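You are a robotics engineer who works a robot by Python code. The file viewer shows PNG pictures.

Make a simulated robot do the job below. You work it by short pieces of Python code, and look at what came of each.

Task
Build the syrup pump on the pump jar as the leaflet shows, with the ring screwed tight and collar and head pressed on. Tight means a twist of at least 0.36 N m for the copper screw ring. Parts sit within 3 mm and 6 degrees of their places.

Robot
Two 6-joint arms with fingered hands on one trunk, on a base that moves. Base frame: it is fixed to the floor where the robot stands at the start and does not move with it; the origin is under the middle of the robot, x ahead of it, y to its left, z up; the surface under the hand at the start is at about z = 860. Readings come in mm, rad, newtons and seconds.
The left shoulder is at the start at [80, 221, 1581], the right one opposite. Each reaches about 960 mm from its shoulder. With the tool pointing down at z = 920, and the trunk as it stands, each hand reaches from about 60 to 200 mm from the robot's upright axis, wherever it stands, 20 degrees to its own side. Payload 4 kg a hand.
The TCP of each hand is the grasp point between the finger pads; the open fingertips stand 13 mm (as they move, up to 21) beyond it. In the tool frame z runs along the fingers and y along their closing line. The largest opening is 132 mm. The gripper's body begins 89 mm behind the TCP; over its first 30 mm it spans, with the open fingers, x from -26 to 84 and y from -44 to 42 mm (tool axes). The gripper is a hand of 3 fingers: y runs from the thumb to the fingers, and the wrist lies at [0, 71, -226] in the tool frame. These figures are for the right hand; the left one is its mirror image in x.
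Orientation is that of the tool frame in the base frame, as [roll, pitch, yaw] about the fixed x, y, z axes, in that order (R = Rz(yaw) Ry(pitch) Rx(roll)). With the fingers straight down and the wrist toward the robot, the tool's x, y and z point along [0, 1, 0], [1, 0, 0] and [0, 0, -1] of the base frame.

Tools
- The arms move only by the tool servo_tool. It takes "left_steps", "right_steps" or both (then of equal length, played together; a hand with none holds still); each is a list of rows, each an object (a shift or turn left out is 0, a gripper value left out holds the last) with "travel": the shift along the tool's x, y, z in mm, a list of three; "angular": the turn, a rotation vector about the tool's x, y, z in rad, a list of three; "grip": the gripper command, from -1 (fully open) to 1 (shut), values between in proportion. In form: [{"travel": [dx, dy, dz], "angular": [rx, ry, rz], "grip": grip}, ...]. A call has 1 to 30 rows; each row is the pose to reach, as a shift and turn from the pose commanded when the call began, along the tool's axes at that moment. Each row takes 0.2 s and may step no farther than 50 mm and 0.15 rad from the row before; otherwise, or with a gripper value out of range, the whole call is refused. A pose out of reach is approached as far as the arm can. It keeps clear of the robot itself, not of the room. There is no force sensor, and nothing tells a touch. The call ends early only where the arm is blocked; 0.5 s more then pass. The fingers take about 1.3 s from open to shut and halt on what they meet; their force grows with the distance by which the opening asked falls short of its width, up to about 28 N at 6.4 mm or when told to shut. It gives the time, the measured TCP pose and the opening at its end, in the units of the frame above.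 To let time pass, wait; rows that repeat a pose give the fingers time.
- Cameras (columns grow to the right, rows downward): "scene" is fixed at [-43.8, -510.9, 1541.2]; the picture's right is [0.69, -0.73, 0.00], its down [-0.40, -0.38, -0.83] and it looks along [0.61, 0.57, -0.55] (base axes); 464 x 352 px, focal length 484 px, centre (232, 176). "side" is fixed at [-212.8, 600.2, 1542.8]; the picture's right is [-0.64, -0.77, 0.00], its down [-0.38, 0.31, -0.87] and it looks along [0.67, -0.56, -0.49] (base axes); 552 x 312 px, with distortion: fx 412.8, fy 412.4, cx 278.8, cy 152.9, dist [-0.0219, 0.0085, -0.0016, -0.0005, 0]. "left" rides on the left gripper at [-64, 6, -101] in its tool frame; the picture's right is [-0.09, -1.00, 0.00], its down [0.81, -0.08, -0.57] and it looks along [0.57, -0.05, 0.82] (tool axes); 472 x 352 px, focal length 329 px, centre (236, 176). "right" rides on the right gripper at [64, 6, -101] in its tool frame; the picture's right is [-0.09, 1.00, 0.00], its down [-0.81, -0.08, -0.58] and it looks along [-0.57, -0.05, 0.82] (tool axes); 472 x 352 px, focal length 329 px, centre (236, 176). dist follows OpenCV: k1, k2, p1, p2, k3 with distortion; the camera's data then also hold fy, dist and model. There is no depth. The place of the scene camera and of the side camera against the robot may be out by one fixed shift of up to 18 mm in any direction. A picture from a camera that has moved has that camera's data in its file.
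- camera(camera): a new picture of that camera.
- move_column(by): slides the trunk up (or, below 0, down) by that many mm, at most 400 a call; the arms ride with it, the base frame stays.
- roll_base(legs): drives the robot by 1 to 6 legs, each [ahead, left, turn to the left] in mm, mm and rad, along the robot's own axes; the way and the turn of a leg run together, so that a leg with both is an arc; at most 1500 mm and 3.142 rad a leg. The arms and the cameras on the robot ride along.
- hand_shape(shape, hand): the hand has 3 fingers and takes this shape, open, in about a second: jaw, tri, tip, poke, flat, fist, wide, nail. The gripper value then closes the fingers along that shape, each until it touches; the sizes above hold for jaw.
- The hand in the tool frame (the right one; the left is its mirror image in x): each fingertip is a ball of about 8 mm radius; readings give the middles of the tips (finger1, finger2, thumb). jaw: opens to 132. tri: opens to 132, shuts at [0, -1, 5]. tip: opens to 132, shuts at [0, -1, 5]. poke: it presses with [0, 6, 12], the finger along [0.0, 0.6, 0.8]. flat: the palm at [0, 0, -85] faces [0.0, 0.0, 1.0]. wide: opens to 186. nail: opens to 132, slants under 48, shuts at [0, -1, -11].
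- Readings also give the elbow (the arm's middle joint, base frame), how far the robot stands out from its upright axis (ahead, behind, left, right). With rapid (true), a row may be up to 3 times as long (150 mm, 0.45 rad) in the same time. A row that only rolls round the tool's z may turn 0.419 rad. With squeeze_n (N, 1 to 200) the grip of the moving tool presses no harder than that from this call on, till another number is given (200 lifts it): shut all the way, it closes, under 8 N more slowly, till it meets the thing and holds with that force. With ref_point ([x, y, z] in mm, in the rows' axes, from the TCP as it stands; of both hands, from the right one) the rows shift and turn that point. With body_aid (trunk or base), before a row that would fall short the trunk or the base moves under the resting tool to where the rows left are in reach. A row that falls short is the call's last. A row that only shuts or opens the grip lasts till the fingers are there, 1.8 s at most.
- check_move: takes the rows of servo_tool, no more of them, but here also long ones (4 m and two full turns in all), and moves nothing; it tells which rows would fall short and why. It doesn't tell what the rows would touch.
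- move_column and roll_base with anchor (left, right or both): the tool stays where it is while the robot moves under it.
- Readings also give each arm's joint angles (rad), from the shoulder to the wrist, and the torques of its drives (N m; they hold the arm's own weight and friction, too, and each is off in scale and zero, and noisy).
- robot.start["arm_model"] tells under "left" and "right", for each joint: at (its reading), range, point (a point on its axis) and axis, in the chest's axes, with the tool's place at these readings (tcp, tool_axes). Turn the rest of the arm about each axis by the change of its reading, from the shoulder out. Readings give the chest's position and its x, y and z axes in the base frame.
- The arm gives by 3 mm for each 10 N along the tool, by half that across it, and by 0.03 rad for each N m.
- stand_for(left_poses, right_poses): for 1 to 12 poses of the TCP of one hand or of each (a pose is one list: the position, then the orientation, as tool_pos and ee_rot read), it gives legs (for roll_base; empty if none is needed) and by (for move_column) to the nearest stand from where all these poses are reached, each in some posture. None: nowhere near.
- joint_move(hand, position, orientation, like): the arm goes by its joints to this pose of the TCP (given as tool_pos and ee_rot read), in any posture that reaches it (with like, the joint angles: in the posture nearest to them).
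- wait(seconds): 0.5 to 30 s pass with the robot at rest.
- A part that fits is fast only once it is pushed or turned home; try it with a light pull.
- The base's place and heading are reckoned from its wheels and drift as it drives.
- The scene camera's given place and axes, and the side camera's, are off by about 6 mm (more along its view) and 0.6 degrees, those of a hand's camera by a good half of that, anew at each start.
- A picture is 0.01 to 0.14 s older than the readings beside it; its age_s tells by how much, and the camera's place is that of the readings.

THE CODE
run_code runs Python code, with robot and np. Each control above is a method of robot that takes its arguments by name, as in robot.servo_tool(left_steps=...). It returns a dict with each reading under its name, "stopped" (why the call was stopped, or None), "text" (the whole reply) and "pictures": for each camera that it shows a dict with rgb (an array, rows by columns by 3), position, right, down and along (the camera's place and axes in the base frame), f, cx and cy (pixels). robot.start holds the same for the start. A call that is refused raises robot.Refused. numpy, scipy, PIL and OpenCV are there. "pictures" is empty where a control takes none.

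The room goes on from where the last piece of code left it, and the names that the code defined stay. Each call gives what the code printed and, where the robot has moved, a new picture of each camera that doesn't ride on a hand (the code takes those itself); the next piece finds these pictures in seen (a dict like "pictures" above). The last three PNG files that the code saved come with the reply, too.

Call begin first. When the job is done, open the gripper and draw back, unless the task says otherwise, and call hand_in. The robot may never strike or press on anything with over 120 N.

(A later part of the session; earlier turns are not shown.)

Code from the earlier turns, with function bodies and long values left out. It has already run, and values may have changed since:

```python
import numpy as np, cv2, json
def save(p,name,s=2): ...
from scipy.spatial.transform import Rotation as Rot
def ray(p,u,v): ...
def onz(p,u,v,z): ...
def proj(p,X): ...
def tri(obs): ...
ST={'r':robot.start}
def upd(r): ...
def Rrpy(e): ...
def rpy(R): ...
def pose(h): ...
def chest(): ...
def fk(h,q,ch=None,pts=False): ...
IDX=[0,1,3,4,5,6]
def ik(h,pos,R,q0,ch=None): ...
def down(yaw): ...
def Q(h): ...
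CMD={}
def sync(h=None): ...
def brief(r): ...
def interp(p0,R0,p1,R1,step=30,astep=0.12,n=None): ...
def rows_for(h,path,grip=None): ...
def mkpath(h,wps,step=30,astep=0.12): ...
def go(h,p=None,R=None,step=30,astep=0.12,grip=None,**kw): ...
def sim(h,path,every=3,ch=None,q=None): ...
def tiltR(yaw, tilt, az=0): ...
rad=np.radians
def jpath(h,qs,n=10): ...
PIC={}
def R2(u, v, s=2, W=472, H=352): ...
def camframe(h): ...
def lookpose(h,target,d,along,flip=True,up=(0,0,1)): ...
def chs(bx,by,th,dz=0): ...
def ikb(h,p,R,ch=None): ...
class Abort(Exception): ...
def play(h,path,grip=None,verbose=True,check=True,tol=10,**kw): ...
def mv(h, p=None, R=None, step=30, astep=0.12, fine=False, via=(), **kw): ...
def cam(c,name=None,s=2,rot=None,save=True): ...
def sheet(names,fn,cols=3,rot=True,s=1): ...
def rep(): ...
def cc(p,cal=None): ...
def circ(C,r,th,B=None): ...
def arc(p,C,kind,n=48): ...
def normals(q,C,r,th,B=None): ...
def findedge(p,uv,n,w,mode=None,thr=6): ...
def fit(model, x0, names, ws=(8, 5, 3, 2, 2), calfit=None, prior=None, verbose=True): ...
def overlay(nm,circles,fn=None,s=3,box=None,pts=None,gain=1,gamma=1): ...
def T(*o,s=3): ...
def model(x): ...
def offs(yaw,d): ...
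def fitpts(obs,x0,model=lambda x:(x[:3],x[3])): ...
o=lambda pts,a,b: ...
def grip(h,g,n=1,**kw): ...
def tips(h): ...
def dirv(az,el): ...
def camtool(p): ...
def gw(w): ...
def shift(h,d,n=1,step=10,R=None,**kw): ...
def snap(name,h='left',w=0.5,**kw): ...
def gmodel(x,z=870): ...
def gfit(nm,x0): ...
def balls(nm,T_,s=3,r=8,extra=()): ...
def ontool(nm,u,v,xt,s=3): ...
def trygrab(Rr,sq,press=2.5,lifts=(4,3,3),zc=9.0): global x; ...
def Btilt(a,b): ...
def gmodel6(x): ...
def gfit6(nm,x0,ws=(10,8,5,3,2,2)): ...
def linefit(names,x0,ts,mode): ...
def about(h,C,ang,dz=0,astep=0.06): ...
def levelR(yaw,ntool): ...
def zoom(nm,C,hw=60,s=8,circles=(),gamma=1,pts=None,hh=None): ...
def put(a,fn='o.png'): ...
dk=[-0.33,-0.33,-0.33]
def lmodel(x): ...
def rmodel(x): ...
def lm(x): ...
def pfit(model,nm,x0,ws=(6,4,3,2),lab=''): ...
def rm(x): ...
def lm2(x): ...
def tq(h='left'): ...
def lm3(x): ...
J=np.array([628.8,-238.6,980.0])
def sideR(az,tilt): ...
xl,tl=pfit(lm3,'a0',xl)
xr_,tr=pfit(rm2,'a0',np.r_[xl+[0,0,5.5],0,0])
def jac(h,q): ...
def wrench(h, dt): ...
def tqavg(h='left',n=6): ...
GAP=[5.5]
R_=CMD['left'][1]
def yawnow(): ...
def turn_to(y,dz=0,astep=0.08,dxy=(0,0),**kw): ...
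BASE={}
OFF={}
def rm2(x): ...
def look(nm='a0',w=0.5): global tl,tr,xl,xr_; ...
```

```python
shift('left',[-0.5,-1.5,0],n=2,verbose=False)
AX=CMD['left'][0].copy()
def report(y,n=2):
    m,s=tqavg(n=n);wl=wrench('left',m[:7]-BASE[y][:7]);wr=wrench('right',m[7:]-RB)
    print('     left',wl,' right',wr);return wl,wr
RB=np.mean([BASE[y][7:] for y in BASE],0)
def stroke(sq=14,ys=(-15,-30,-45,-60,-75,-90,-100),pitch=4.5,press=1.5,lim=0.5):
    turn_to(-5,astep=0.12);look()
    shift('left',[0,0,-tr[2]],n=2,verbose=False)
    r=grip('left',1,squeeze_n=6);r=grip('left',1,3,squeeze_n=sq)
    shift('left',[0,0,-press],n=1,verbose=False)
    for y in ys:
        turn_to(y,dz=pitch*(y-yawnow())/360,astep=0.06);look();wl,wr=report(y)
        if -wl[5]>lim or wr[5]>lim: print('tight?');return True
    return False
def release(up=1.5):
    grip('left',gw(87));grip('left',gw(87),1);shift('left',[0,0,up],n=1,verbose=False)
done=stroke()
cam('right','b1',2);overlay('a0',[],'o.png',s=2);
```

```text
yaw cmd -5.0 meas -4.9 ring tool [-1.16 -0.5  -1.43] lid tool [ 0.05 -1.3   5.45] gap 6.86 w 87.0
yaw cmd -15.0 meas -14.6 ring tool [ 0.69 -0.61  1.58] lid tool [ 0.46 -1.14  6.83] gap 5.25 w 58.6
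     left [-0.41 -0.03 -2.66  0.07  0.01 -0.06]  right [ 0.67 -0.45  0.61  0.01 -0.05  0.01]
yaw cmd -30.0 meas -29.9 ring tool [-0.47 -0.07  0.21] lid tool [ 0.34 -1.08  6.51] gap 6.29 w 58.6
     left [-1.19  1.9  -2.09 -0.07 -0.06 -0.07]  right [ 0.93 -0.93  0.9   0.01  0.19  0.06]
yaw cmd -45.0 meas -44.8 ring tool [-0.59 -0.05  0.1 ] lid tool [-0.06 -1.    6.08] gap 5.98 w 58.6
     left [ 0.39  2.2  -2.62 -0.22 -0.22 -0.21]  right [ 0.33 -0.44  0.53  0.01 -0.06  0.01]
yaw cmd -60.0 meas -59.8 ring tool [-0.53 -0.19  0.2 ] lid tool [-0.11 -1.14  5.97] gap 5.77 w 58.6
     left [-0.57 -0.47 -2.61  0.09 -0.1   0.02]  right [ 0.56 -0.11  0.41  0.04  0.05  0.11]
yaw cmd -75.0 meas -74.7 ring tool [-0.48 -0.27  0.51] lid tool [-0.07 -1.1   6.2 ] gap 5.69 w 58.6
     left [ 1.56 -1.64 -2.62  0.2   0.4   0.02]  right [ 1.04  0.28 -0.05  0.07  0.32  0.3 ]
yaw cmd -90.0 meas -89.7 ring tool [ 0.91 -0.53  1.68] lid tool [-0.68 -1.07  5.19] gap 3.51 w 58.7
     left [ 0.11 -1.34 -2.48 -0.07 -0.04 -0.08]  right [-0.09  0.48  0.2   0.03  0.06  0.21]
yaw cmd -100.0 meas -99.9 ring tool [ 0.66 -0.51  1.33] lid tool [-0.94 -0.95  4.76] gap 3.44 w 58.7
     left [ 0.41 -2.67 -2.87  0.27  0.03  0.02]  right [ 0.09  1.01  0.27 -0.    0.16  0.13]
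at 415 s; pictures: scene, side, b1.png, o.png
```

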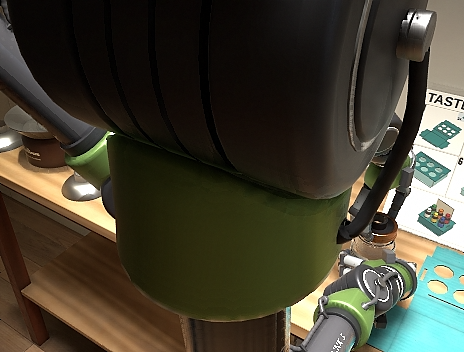

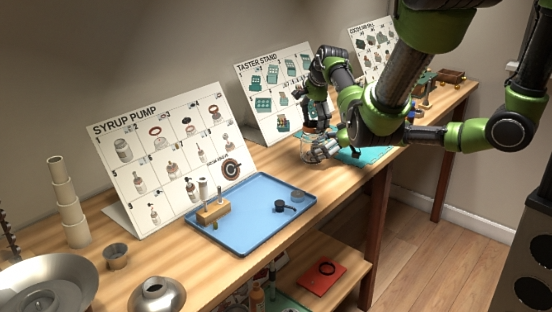

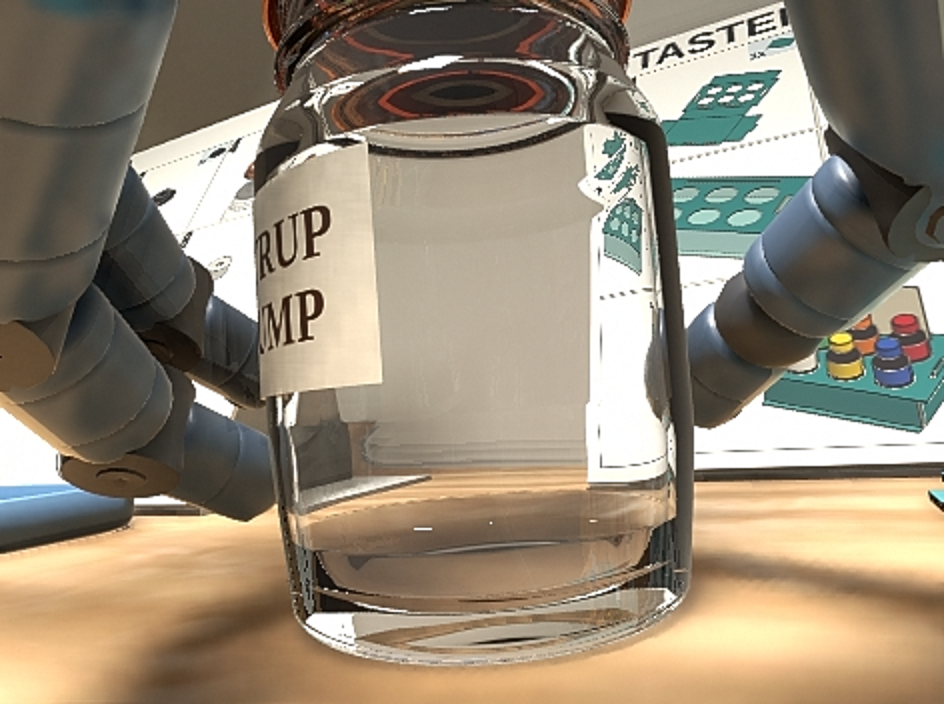

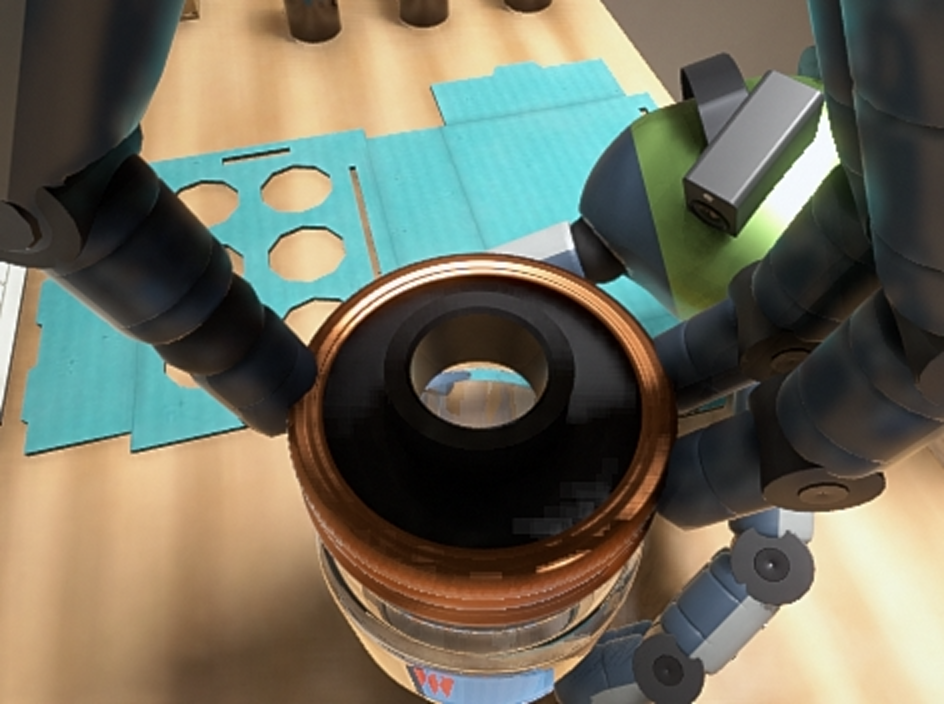

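```python
print(tips('left').tolist())
release();look()
done=stroke(pitch=5.5)
cam('right','b1',2);overlay('a0',[],'o.png',s=2);print(tips('left').tolist())
```

```text
[[-12.6, 37.8, 5.6], [11.8, 36.4, 3.9], [0.6, -37.7, 4.1]]
yaw cmd -100.0 meas -99.9 ring tool [ 0.41 -0.9   2.44] lid tool [-0.89 -1.52  6.49] gap 4.05 w 85.9
yaw cmd -5.0 meas -4.8 ring tool [-0.41 -0.12  0.77] lid tool [ 0.89 -0.84  6.02] gap 5.24 w 85.9
yaw cmd -15.0 meas -14.9 ring tool [-0.58  0.44 -0.24] lid tool [0.62 0.1  4.68] gap 4.91 w 59.3
     left [-0.35 -1.89 -4.65  0.28  0.   -0.08]  right [0.24 0.5  0.14 0.02 0.2  0.16]
yaw cmd -30.0 meas -29.7 ring tool [-0.48  0.56 -0.1 ] lid tool [0.65 0.   4.61] gap 4.71 w 59.3
     left [ 1.38 -0.91 -3.02  0.44  0.46  0.15]  right [ 0.41 -0.95  0.78  0.08  0.07  0.1 ]
yaw cmd -45.0 meas -44.8 ring tool [-0.52  0.59 -0.15] lid tool [ 0.48 -0.16  4.37] gap 4.51 w 59.3
     left [ 0.22 -0.58 -2.87  0.03  0.06 -0.03]  right [0.3  0.04 0.09 0.1  0.05 0.19]
yaw cmd -60.0 meas -59.7 ring tool [-0.47  0.45 -0.16] lid tool [ 0.38 -0.2   4.04] gap 4.20 w 59.3
     left [-2.52  0.26 -3.51 -0.16 -0.13 -0.11]  right [1.09 0.56 0.24 0.06 0.11 0.1 ]
yaw cmd -75.0 meas -74.7 ring tool [-0.44  0.07  0.09] lid tool [ 0.38 -0.77  4.12] gap 4.02 w 59.3
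     left [ 1.62 -1.61 -4.42  0.38  0.52  0.09]  right [ 1.18 -0.22  1.39  0.09  0.15  0.14]
yaw cmd -90.0 meas -89.4 ring tool [-0.52  0.08 -0.03] lid tool [-0.28 -0.55  3.29] gap 3.31 w 59.0
     left [-0.47 -0.35 -2.64  0.03  0.04 -0.04]  right [ 0.67 -0.45  2.09  0.08  0.27  0.18]
yaw cmd -100.0 meas -99.5 ring tool [ 0.78 -0.01  1.26] lid tool [-0.14 -0.6   3.44] gap 2.18 w 59.0
     left [-0.55 -0.57 -2.72  0.07  0.04 -0.  ]  right [ 0.72 -0.17  1.97  0.08  0.21  0.14]
[[-11.0, 37.8, 5.2], [11.8, 37.1, 5.5], [0.2, -37.9, 4.5]]
at 445 s; pictures: scene, side, b1.png, o.png
```

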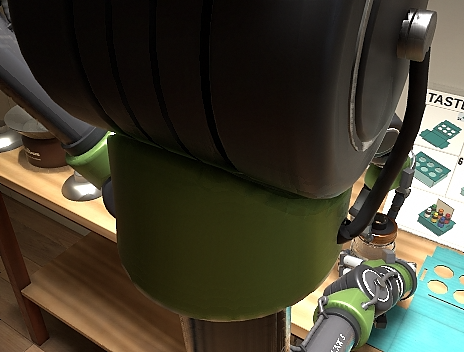

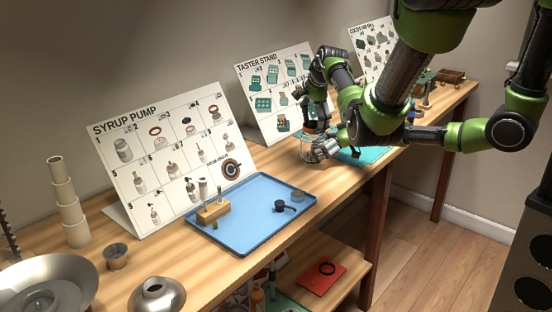

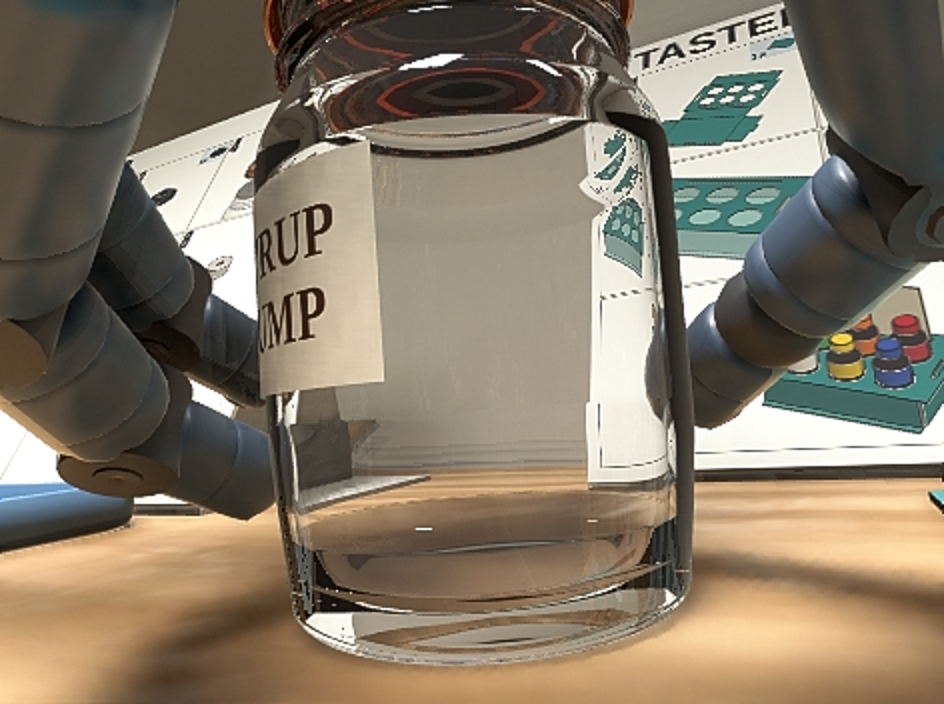

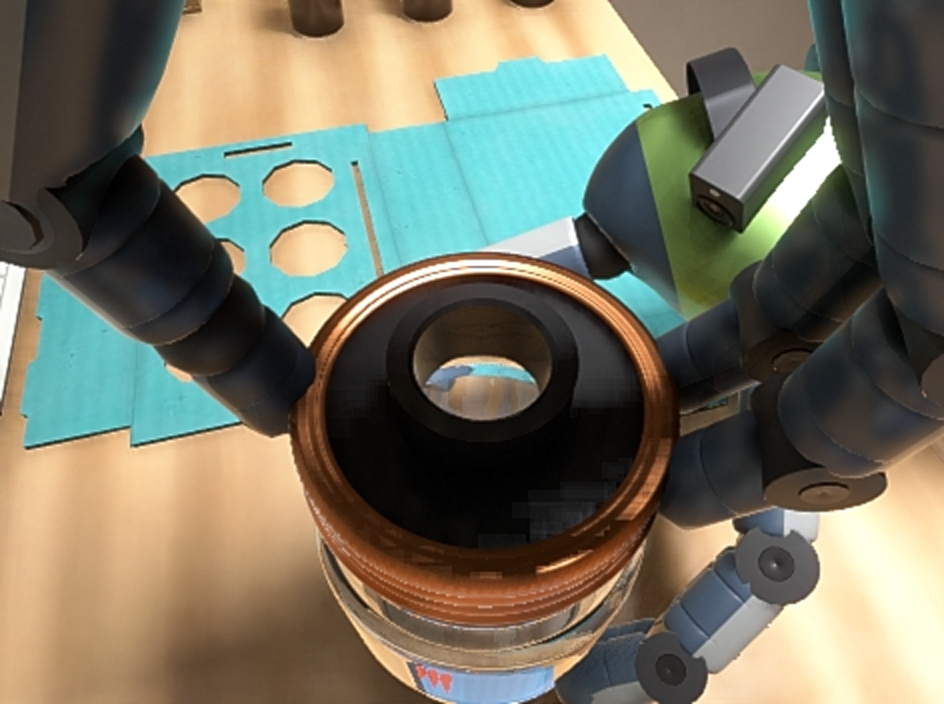

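```python
release()
done=stroke(pitch=5,lim=0.45)
cam('right','b1',2);overlay('a0',[],'o.png',s=2);print(tips('left').tolist())
```

```text
yaw cmd -5.0 meas -4.8 ring tool [ 0.09 -0.12  0.84] lid tool [ 1.51 -0.4   4.43] gap 3.58 w 86.6
yaw cmd -15.0 meas -14.9 ring tool [-0.11  0.37 -0.9 ] lid tool [1.07 0.11 2.3 ] gap 3.19 w 59.7
     left [ 0.59 -2.04 -3.43  0.21  0.19 -0.01]  right [0.02 0.46 0.35 0.01 0.11 0.12]
yaw cmd -30.0 meas -29.9 ring tool [-0.05  0.49 -0.95] lid tool [1.76 0.03 2.14] gap 3.09 w 59.7
     left [-2.3   1.07 -1.62 -0.25 -0.39 -0.17]  right [ 0.35  0.13  0.69  0.06 -0.05  0.  ]
yaw cmd -45.0 meas -44.9 ring tool [-0.04  0.53 -0.84] lid tool [1.86 0.26 2.06] gap 2.89 w 59.7
     left [ 0.14 -0.31 -2.26 -0.04 -0.01 -0.07]  right [-0.12  0.21  0.58  0.07  0.04  0.2 ]
yaw cmd -60.0 meas -59.4 ring tool [-0.06  0.38 -1.02] lid tool [1.7  0.04 1.58] gap 2.58 w 59.7
     left [ 1.08 -1.92 -3.61  0.51  0.41  0.16]  right [ 1.08 -0.39  1.34  0.08  0.24  0.18]
yaw cmd -75.0 meas -74.8 ring tool [-0.11  0.33 -1.02] lid tool [ 1.83 -0.1   1.53] gap 2.54 w 59.7
     left [ 0.15 -0.79 -3.2   0.13  0.01  0.  ]  right [ 0.18 -0.17  1.79  0.06  0.34  0.3 ]
yaw cmd -90.0 meas -89.9 ring tool [-0.04  0.1  -0.96] lid tool [ 1.59 -0.58  0.94] gap 1.90 w 59.7
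     left [ 1.61 -0.61 -2.74  0.03  0.09 -0.06]  right [-0.15  0.55  0.53  0.05 -0.04  0.12]
yaw cmd -100.0 meas -100.1 ring tool [ 1.25 -0.06  0.21] lid tool [ 2.83 -0.39  2.83] gap 2.61 w 59.7
     left [ 0.05 -2.14 -3.09  0.19 -0.09 -0.01]  right [-0.32  0.69  0.79  0.07  0.19  0.25]
[[-12.7, 37.3, 4.1], [11.7, 37.5, 4.2], [0.4, -38.8, 3.7]]
at 474 s; pictures: scene, side, b1.png, o.png
```

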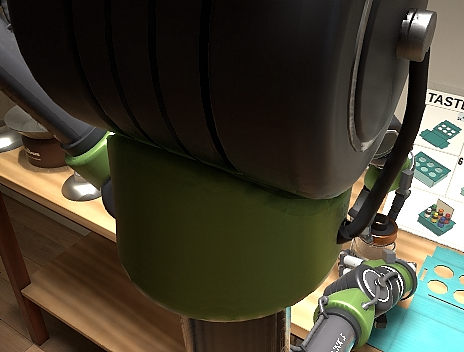

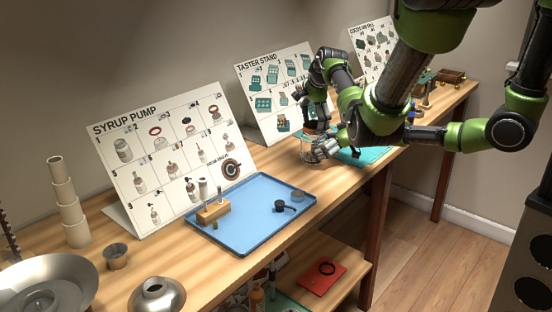

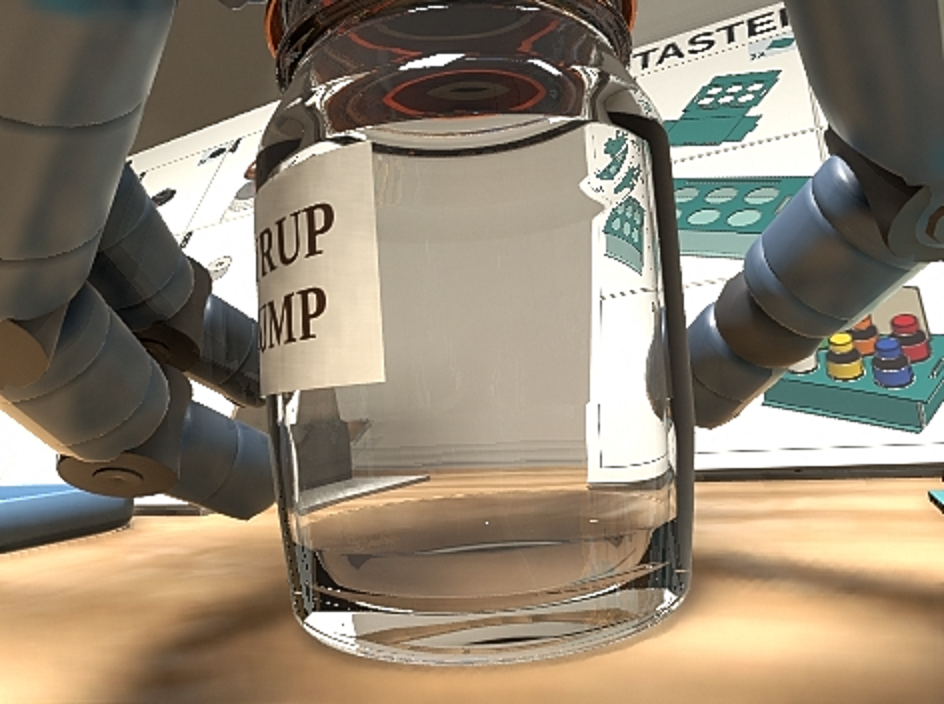

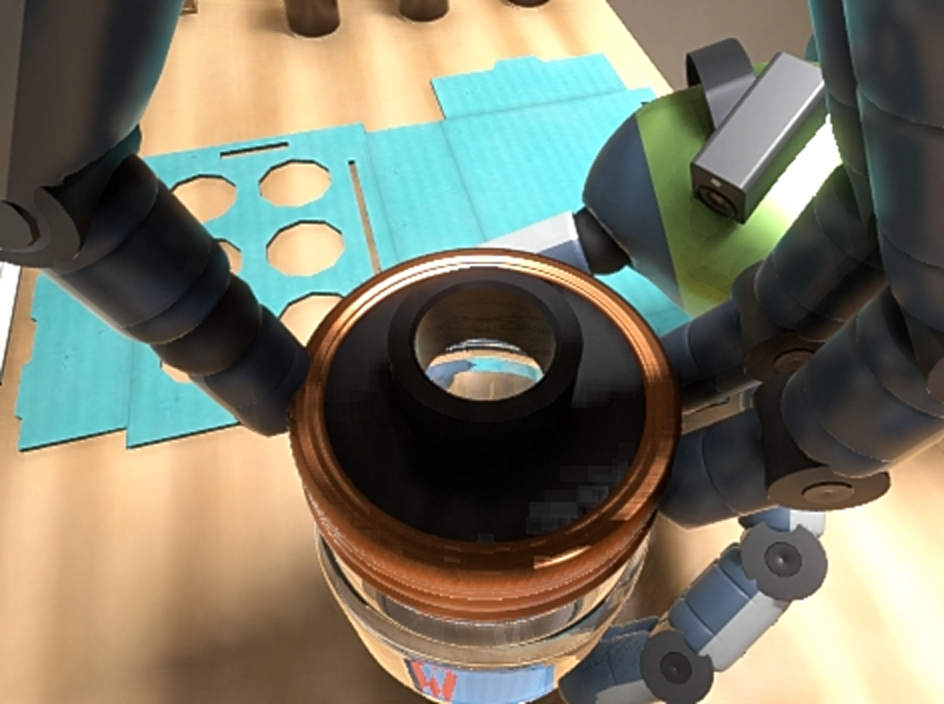

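```python
release()
def lm4(x):
    C=np.array(x[:3]);return [(C+[0,0,14.3],16.1,(120,240),dk),(C+[0,0,14.3],12.1,(130,230),None),(C+[0,0,13.3],11.2,(-70,70),dk)]
for y in (-60,-15):
    turn_to(y,astep=0.12);look(f'm{y}');print('  lid-ring base',xl[:2]-xr_[:2])
put(np.hstack([zoom(n,J,105,4,gamma=0.6) for n in ('m-60','m-15')]))
```

```text
yaw cmd -60.0 meas -60.0 ring tool [-0.23 -0.8   0.23] lid tool [ 1.4  -0.54  2.1 ] gap 1.85 w 85.2
  lid-ring base [ 0.6  -1.55]
yaw cmd -15.0 meas -14.8 ring tool [ 0.46 -0.44 -0.09] lid tool [1.45 0.52 1.73] gap 1.81 w 85.2
  lid-ring base [ 0.72 -1.19]
at 481 s; pictures: scene, side, o.png
```

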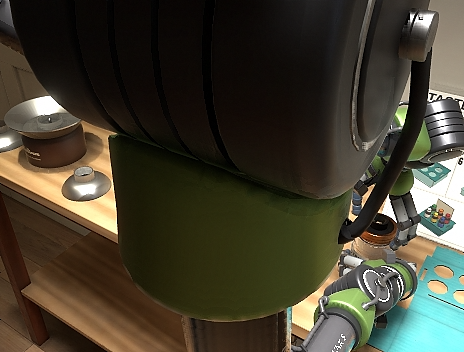

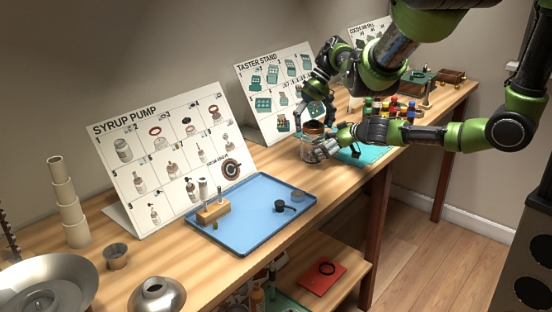

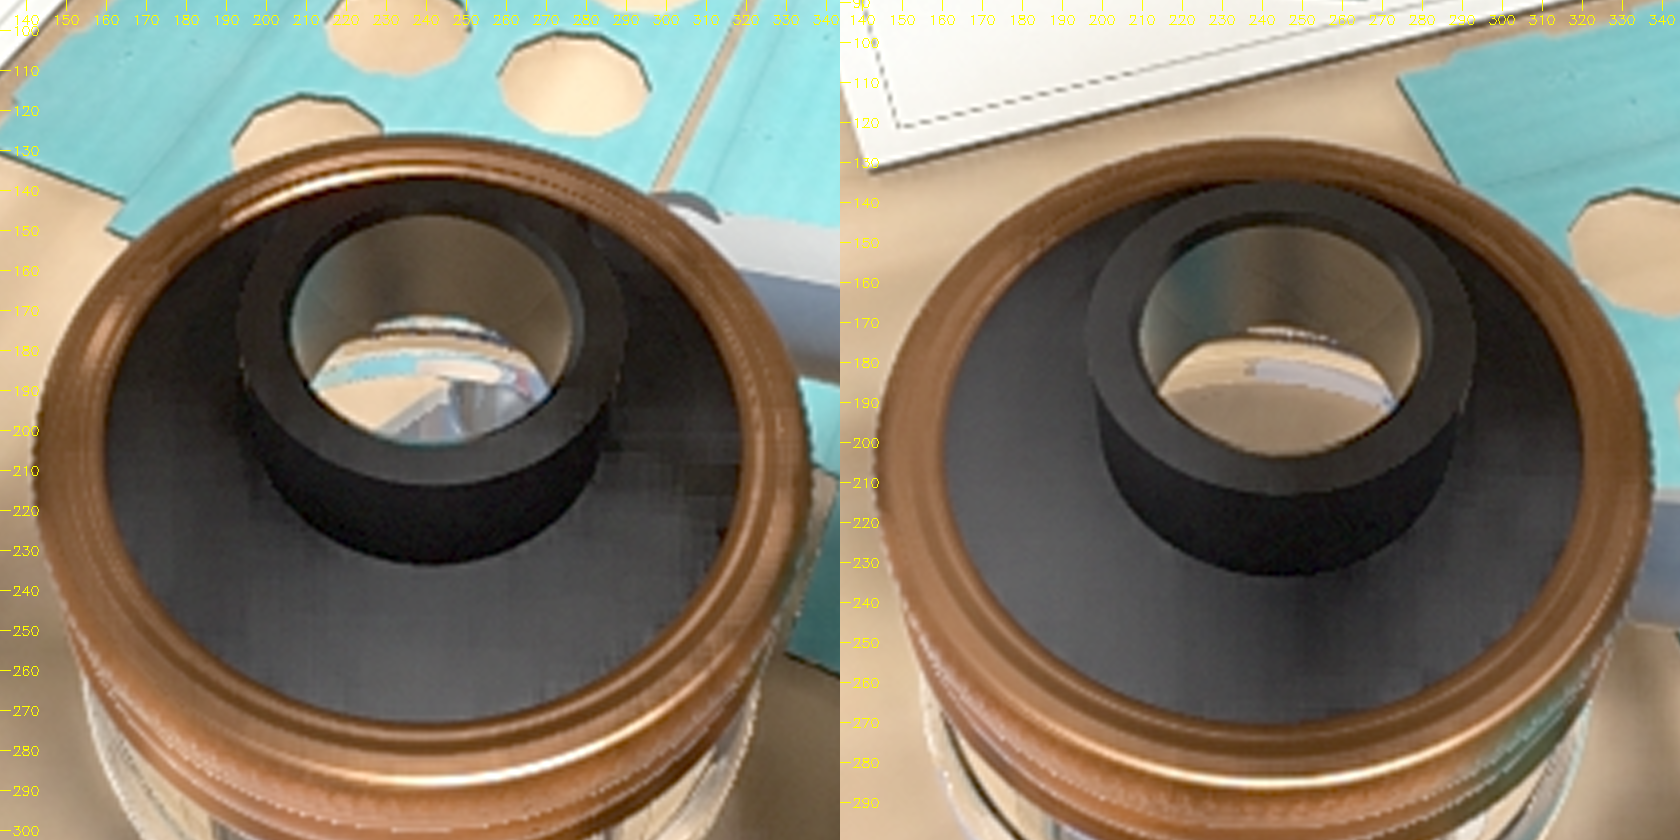

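```python
turn_to(-30,dz=16.2+tr[2]*-1)
grip('left',gw(42));look()
R_=CMD['left'][1]
shift('left',R_@np.array([tr[0],tr[1]-1.0,tr[2]-16]),n=2,verbose=False)
r=grip('left',1,squeeze_n=5);r=grip('left',1,3);look();print('  lid-ring base',xl[:2]-xr_[:2])
for k in range(3):
    e=xl[:2]-xr_[:2]
    if np.linalg.norm(e)<0.4: break
    shift('left',np.r_[-e,0],n=3,verbose=False);look();print('  lid-ring base',xl[:2]-xr_[:2])
put(zoom('a0',J,110,4,circles=lm3(xl)+rm2(xr_),gamma=0.6))
```

```text
yaw cmd -30.0 meas -29.8 ring tool [ 0.03 -0.77 16.17] lid tool [ 1.19 -0.01 17.93] gap 1.75 w 42.0
yaw cmd -30.0 meas -29.7 ring tool [ 0.31  1.51 16.25] lid tool [ 1.12  1.24 17.97] gap 1.72 w 22.5
  lid-ring base [ 0.85 -0.17]
yaw cmd -30.0 meas -29.7 ring tool [-0.71  2.41 13.45] lid tool [ 1.07  1.23 17.87] gap 4.41 w 22.5
  lid-ring base [2.16 0.14]
yaw cmd -30.0 meas -29.7 ring tool [ 1.63  1.21 15.89] lid tool [ 0.93  1.25 17.56] gap 1.67 w 22.3
  lid-ring base [-0.61  0.3 ]
yaw cmd -30.0 meas -29.7 ring tool [ 1.67  1.14 15.93] lid tool [ 0.73  1.07 17.22] gap 1.30 w 22.9
  lid-ring base [-0.78  0.52]
at 491 s; pictures: scene, side, o.png
```

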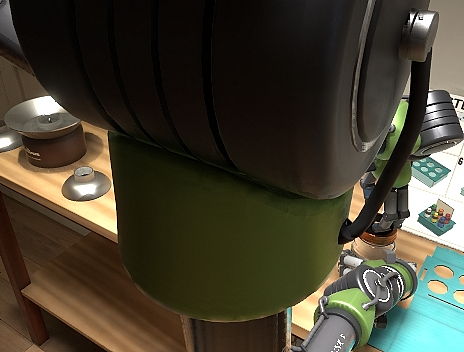

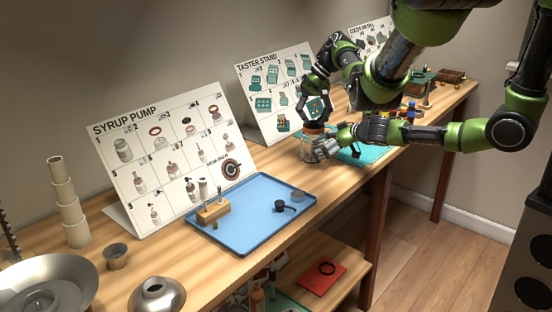

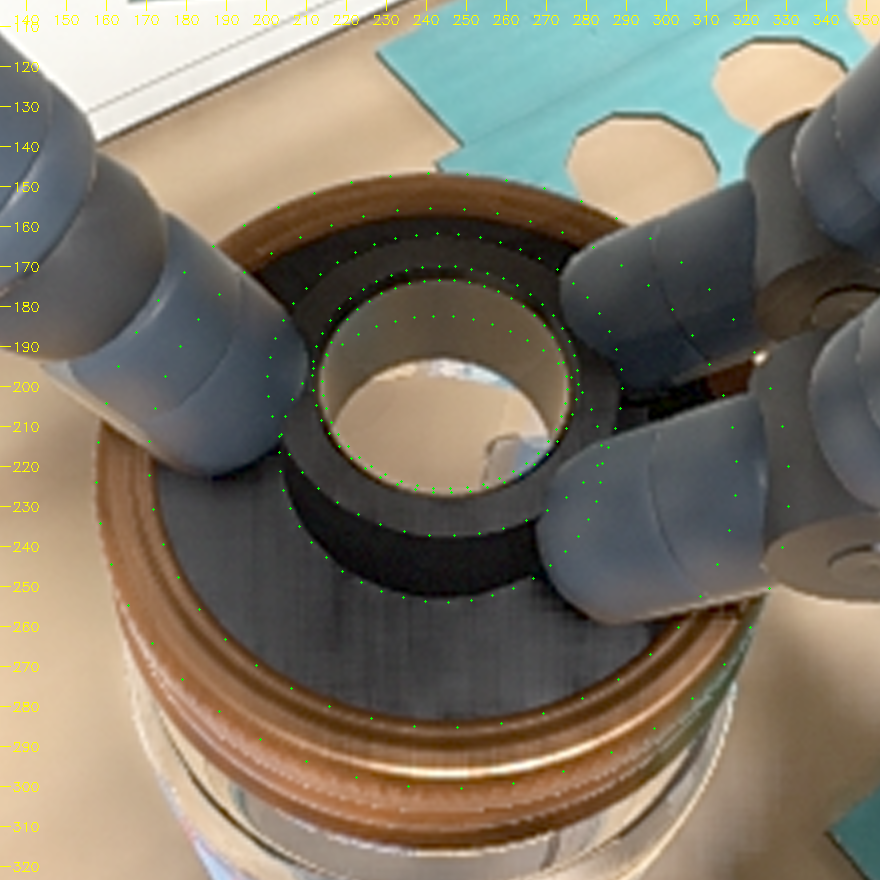

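```python
shift('left',[0.8,-0.5,0],n=3,verbose=False)
grip('left',gw(87));grip('left',gw(87),1)
GAP[0]=1.8;look();print('  lid-ring base',xl[:2]-xr_[:2])
p=CMD['left'][0];play('left',[(np.r_[AX[:2],p[2]],CMD['left'][1])]*2,verbose=False)
turn_to(-5,astep=0.12);look()
shift('left',[0,0,-tr[2]-0.5],n=2,step=4,verbose=False);look()
def basey(y):
    ks=sorted(BASE);return np.array([np.interp(y,ks,[BASE[k][i] for k in ks]) for i in range(14)])
def report(y,n=4):
    m,s=tqavg(n=n);wl=wrench('left',m[:7]-basey(y)[:7]);wr=wrench('right',m[7:]-RB)
    print('     left',wl,' right',wr,'raw',(m-np.r_[basey(y)[:7],RB])[[4,5,6,11,12,13]]);return wl,wr
m,s=tqavg(n=6);RB=m[7:];print(RB)
r=grip('left',1,squeeze_n=6);r=grip('left',1,3,squeeze_n=13);print(r['left_gripper_width'])
shift('left',[0,0,-1],n=1,verbose=False)
for y in range(-15,-101,-10):
    turn_to(y,dz=4*(y-yawnow())/360,astep=0.05);look();wl,wr=report(y)
    if -wl[5]>0.35 or wr[5]>0.45: break
print('  lid-ring base',xl[:2]-xr_[:2])
cam('right','b1',2);overlay('a0',[],'o.png',s=2);print(tips('left').tolist())
```

```text
yaw cmd -30.0 meas -29.7 ring tool [ 0.72  0.19 16.32] lid tool [ 0.95  0.72 18.16] gap 1.84 w 87.3
  lid-ring base [-0.06 -0.57]
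yaw cmd -5.0 meas -4.9 ring tool [ 0.05  0.14 16.58] lid tool [ 0.09  0.58 18.49] gap 1.91 w 87.4
yaw cmd -5.0 meas -5.0 ring tool [-0.34 -0.61 -0.07] lid tool [-0.27 -0.2   1.79] gap 1.86 w 87.4
[ 0.62  8.   -1.03  8.99  0.02  0.78  0.36]
64.9
yaw cmd -15.0 meas -14.7 ring tool [-0.36  0.53 -0.71] lid tool [-0.26  1.11  0.9 ] gap 1.61 w 64.8
     left [ 1.82 -2.69 -3.85  0.41  0.34  0.09]  right [-0.09  0.95 -0.14  0.01 -0.04  0.12] raw [ 0.38  0.26  0.    0.04  0.28 -0.02]
yaw cmd -25.0 meas -24.5 ring tool [-0.33  0.53 -0.69] lid tool [-0.14  1.2   0.69] gap 1.38 w 64.8
     left [ 2.7  -3.14 -4.76  0.3   0.28  0.09]  right [-1.01  1.94 -0.37 -0.05 -0.07  0.1 ] raw [ 0.48  0.54  0.16  0.04  0.43 -0.09]
yaw cmd -35.0 meas -34.6 ring tool [-0.12 -0.25 -0.86] lid tool [ 0.19 -0.23  0.46] gap 1.32 w 62.9
     left [ 0.35 -0.89 -1.46  0.17  0.24  0.05]  right [ 1.22  0.1   0.63  0.03 -0.02  0.06] raw [ 0.22 -0.09 -0.08  0.02  0.16  0.1 ]
yaw cmd -45.0 meas -44.6 ring tool [ -5.2   -0.32 -11.97] lid tool [ -5.92   0.37 -10.11] gap 1.87 w 63.3
     left [  5.54  -6.46 -12.18   0.16   0.15   0.16]  right [-2.28  4.79 -1.24 -0.03 -0.13  0.16] raw [ 1.33  1.35  0.75  0.2   0.93 -0.12]
yaw cmd -55.0 meas -54.8 ring tool [ -6.65   3.63 -10.27] lid tool [-7.33  5.38 -8.45] gap 1.82 w 60.8
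     left [  6.99  -9.18 -16.07   0.19   0.11   0.16]  right [-4.37  7.14 -1.01 -0.13 -0.04  0.27] raw [ 1.87  1.72  1.01  0.28  1.4  -0.25]
t: 525.3
left_tool_pos: [628.1, -233.8, 990.3]
left_ee_rot: [-3.134, -0.001, -1.132]
left_gripper_width: 56.3
left_shape: jaw
left_fingertips: [[-12.1, 30.8, 3.6], [11.6, 43.0, 5.2], [-0.3, -35.7, 3.1]]
left_joint angles: [-0.597, 0.545, 0.0, 1.183, -0.606, -1.36, -2.091]
left_joint torques: [-5.54, 10.47, 0.48, 2.32, 3.08, 2.21, 1.48]
left_elbow: [276.9, -72.5, 1197.5]
right_tool_pos: [625.2, -244.0, 900.2]
right_ee_rot: [3.116, 1.051, -2.47]
right_gripper_width: 69.1
right_shape: jaw
right_fin
Traceback (most recent call last):
  File "code71", line 17, in <module>
    turn_to(y,dz=4*(y-yawnow())/360,astep=0.05);look();wl,wr=report(y)
    ~~~~~~~^^^^^^^^^^^^^^^^^^^^^^^^^^^^^^^^^^^^
  File "code64", line 8, in turn_to
    return play('left',path,verbose=False,**kw)
  File "code13", line 14, in play
    print(r['text'][:500]);want=CMD[h][0];sync(h);raise Abort(f"stopped={r['stopped']} e={e:.1f} ea={ea:.1f} at {p} wanted {want}")
                                                  ^^^^^^^^^^^^^^^^^^^^^^^^^^^^^^^^^^^^^^^^^^^^^^^^^^^^^^^^^^^^^^^^^^^^^^^^^^^^^^^^^
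Abort: stopped=None e=10.7 ea=0.5 at [ 628.1 -233.8  990.3] wanted [ 629.39 -239.03  981.01]
at 525 s; pictures: scene, side
```

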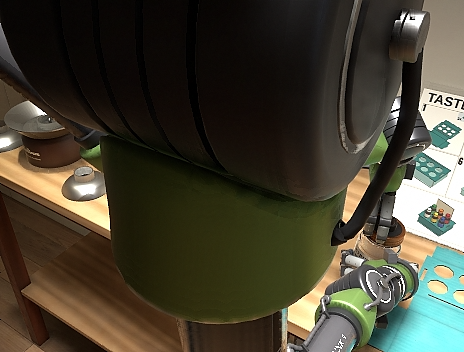

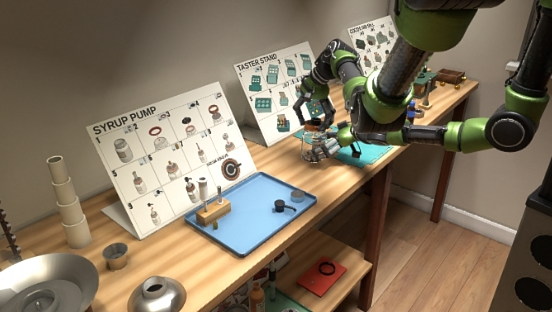

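```python
brief(ST['r']);print(tips('left'),tips('right'),tq('left'),tq('right'))
PIC['prev']=PIC['a0']
cam('left','a0',save=False);cam('right','b1',save=False)
put(np.hstack([overlay('a0',[],s=2,gamma=0.7),overlay('b1',[],s=2)]))
a=np.asarray(cam('side')['rgb'])[70:180,270:390];b=np.asarray(cam('scene')['rgb'])[180:290,320:440]
put(cv2.resize(np.hstack([a,b]),None,fx=7,fy=7,interpolation=cv2.INTER_CUBIC),'o2.png')
```

```text
t=525.3 stopped=None
 left: [ 628.1 -233.8  990.3] rpy [-179.56   -0.06  -64.86] w=56.3 q=[-0.6   0.55  0.    1.18 -0.61 -1.36 -2.09]
 right: [ 625.2 -244.   900.2] rpy [ 178.53   60.22 -141.52] w=69.1 q=[-0.2  -0.04  0.    1.4  -0.93 -0.32 -0.89]
[[-12.1  30.8   3.6]
 [ 11.6  43.    5.2]
 [ -0.3 -35.7   3.1]] [[ 11.1  41.3   4.6]
 [-12.2  40.6   4.1]
 [  0.3 -47.2   3.3]] [-5.54 10.47  0.48  2.32  3.08  2.21  1.48] [-5.94  5.87 -1.04  7.21  0.31  2.8  -0.05]
at 525 s; pictures: o.png, o2.png
```

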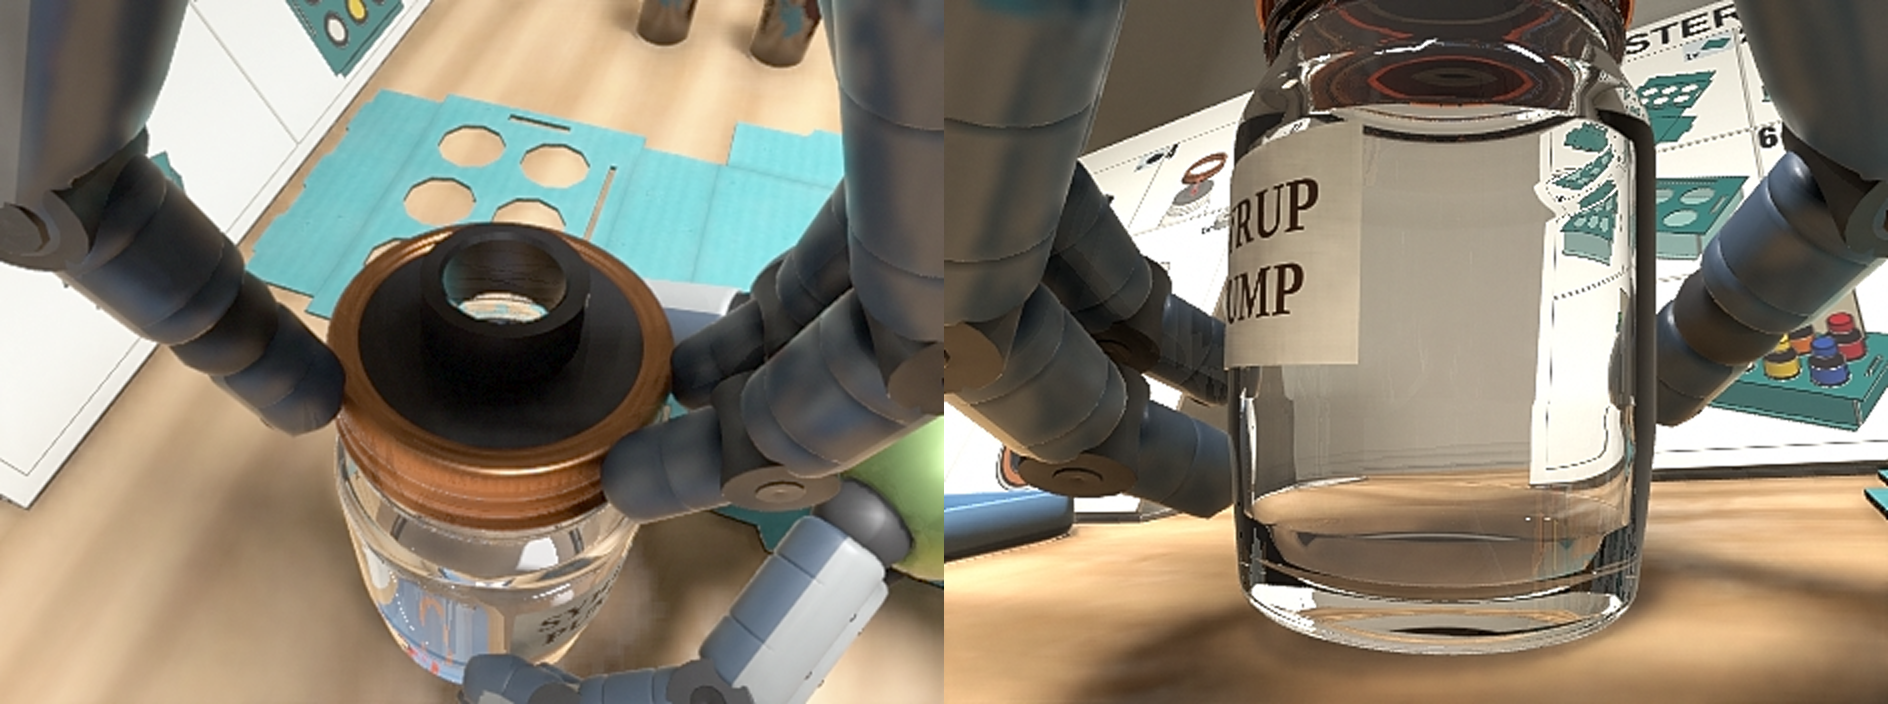

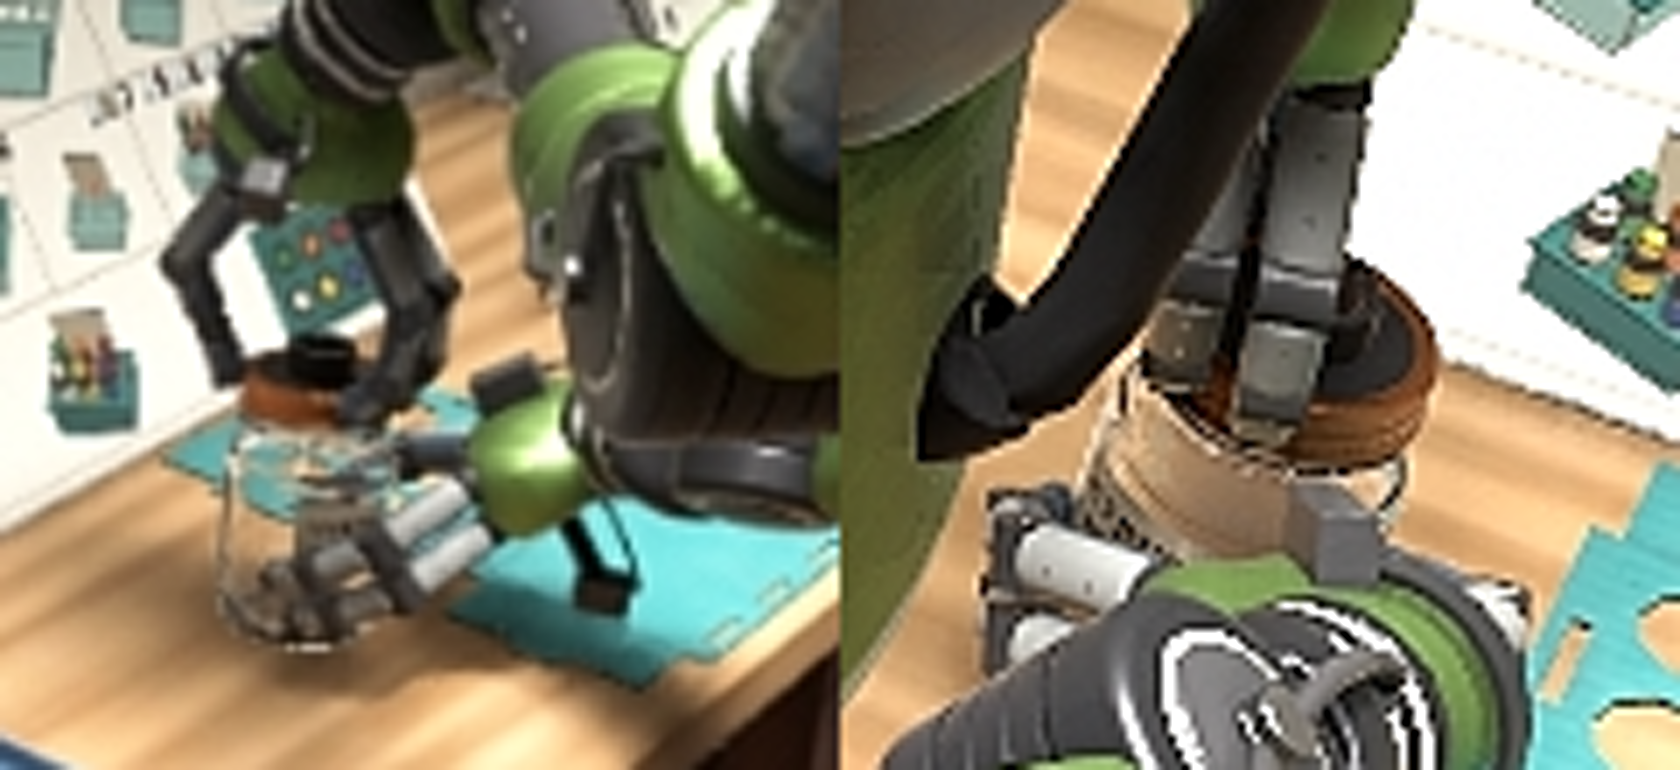

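```python
CMD['left']=(np.array([629.39,-239.03,981.01]),down(rad(-65)))
play('left',[(CMD['left'][0]+np.array([-1,3,8])*k/4,CMD['left'][1]) for k in range(1,5)],tol=15)
print(tq('left'),tq('right'))
grip('left',gw(95));grip('left',gw(95),1)
shift('left',[0,0,25],step=8)
snap('a0',w=1);cam('right','b1',save=False);print(tips('right'),tq('right'));brief(ST['r'])
put(np.hstack([overlay('a0',[],s=2,gamma=0.7),overlay('b1',[],s=2)]))
```

```text
left at [ 626.7 -232.4  998.9] rpy [-179.74    0.17  -65.03] err [-1.69  3.63  9.89] aerr [ 0.27 -0.17 -0.03] w 45.6 t 526.8
[-3.56 10.38  0.09  3.61  1.41  1.3   0.94] [-3.09  7.8  -0.88  9.15  0.4   2.22  0.37]
left at [ 627.1 -234.1 1013.7] rpy [-179.97   -0.23  -64.92] err [-1.29  1.93 -0.31] aerr [-0.19 -0.13  0.08] w 97.0 t 529.7
[[ 12.4  42.3   5.1]
 [-11.9  42.7   3.9]
 [ -0.5 -45.    2.9]] [ 0.69  7.33 -1.07  8.38 -0.02  0.64  0.24]
t=530.7 stopped=None
 left: [ 627.2 -234.2 1013.8] rpy [-179.97   -0.23  -64.92] w=97.0 q=[-0.6   0.55  0.    1.26 -0.59 -1.42 -2.13]
 right: [ 625.4 -241.3  899. ] rpy [ 179.91   60.16 -139.86] w=68.4 q=[-0.21 -0.05  0.    1.4  -0.97 -0.32 -0.86]
at 531 s; pictures: scene, side, o.png
```

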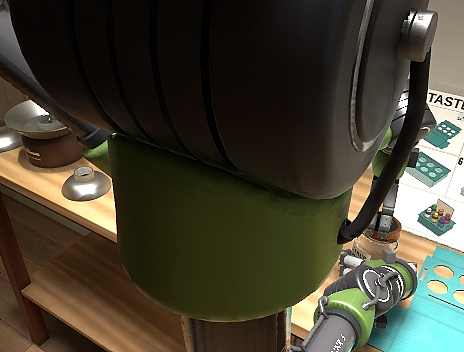

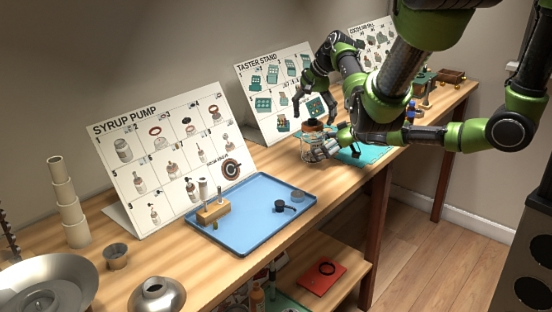

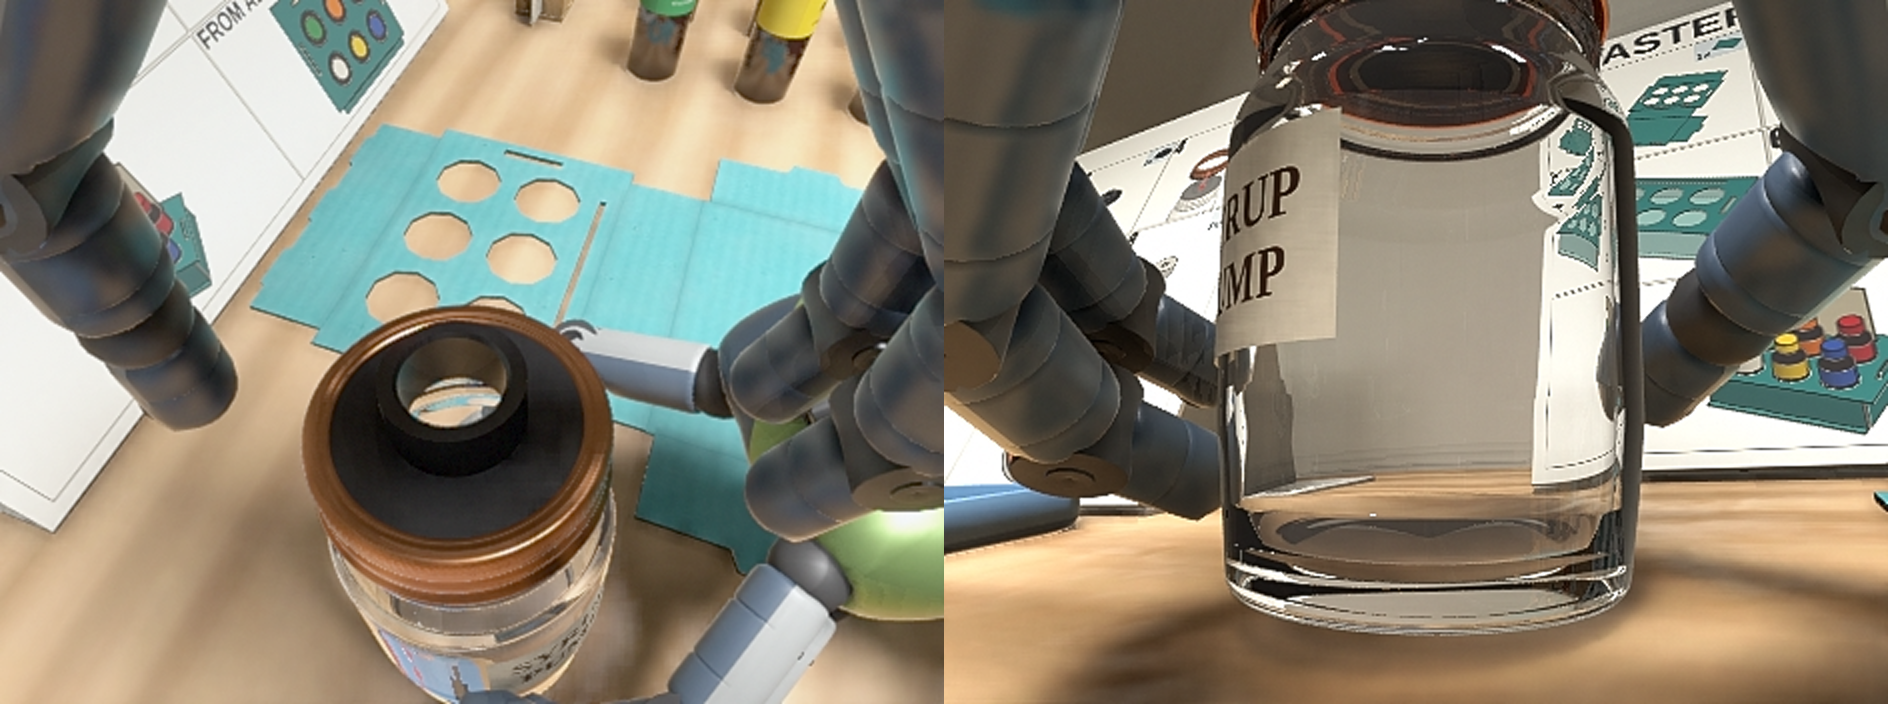

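```python
def top5(x):
    B=Btilt(*x[3:5]);C=np.array(x[:3]);n=B[:,2];g=x[5] if len(x)>5 else 1.4
    return [(C,34.07,(-80,80),[-0.45,0.4,0.5],None,B),(C,29.0,'near',[0.7,0.2,-0.1],None,B),(C+(14.3-g)*n,16.1,(120,240),dk,None,B),(C+(14.3-g)*n,12.1,(130,230),None,None,B),(C+(13.3-g)*n,11.2,(-70,70),dk,None,B)]
c0=onz(cc(PIC['a0']),*R2(457,432,2),988);print(c0)
x5=fit(top5,np.r_[c0,0,4],['a0'],ws=(12,8,5,3,2));n=Btilt(*x5[3:5])[:,2];print(x5,n,np.degrees(np.arccos(n[2])),'bottom',x5[:3]-124*n)
put(zoom('a0',x5[:3],110,4,circles=top5(x5),gamma=0.7))
```

```text
[ 633.99 -235.79  988.  ]
med res {'a0': 0.53}
[ 637.39 -244.63  969.84  -17.16   -2.56] [-0.05  0.34  0.94] 19.877546866641104 bottom [ 643.61 -286.33  853.23]
at 531 s; pictures: o.png
```

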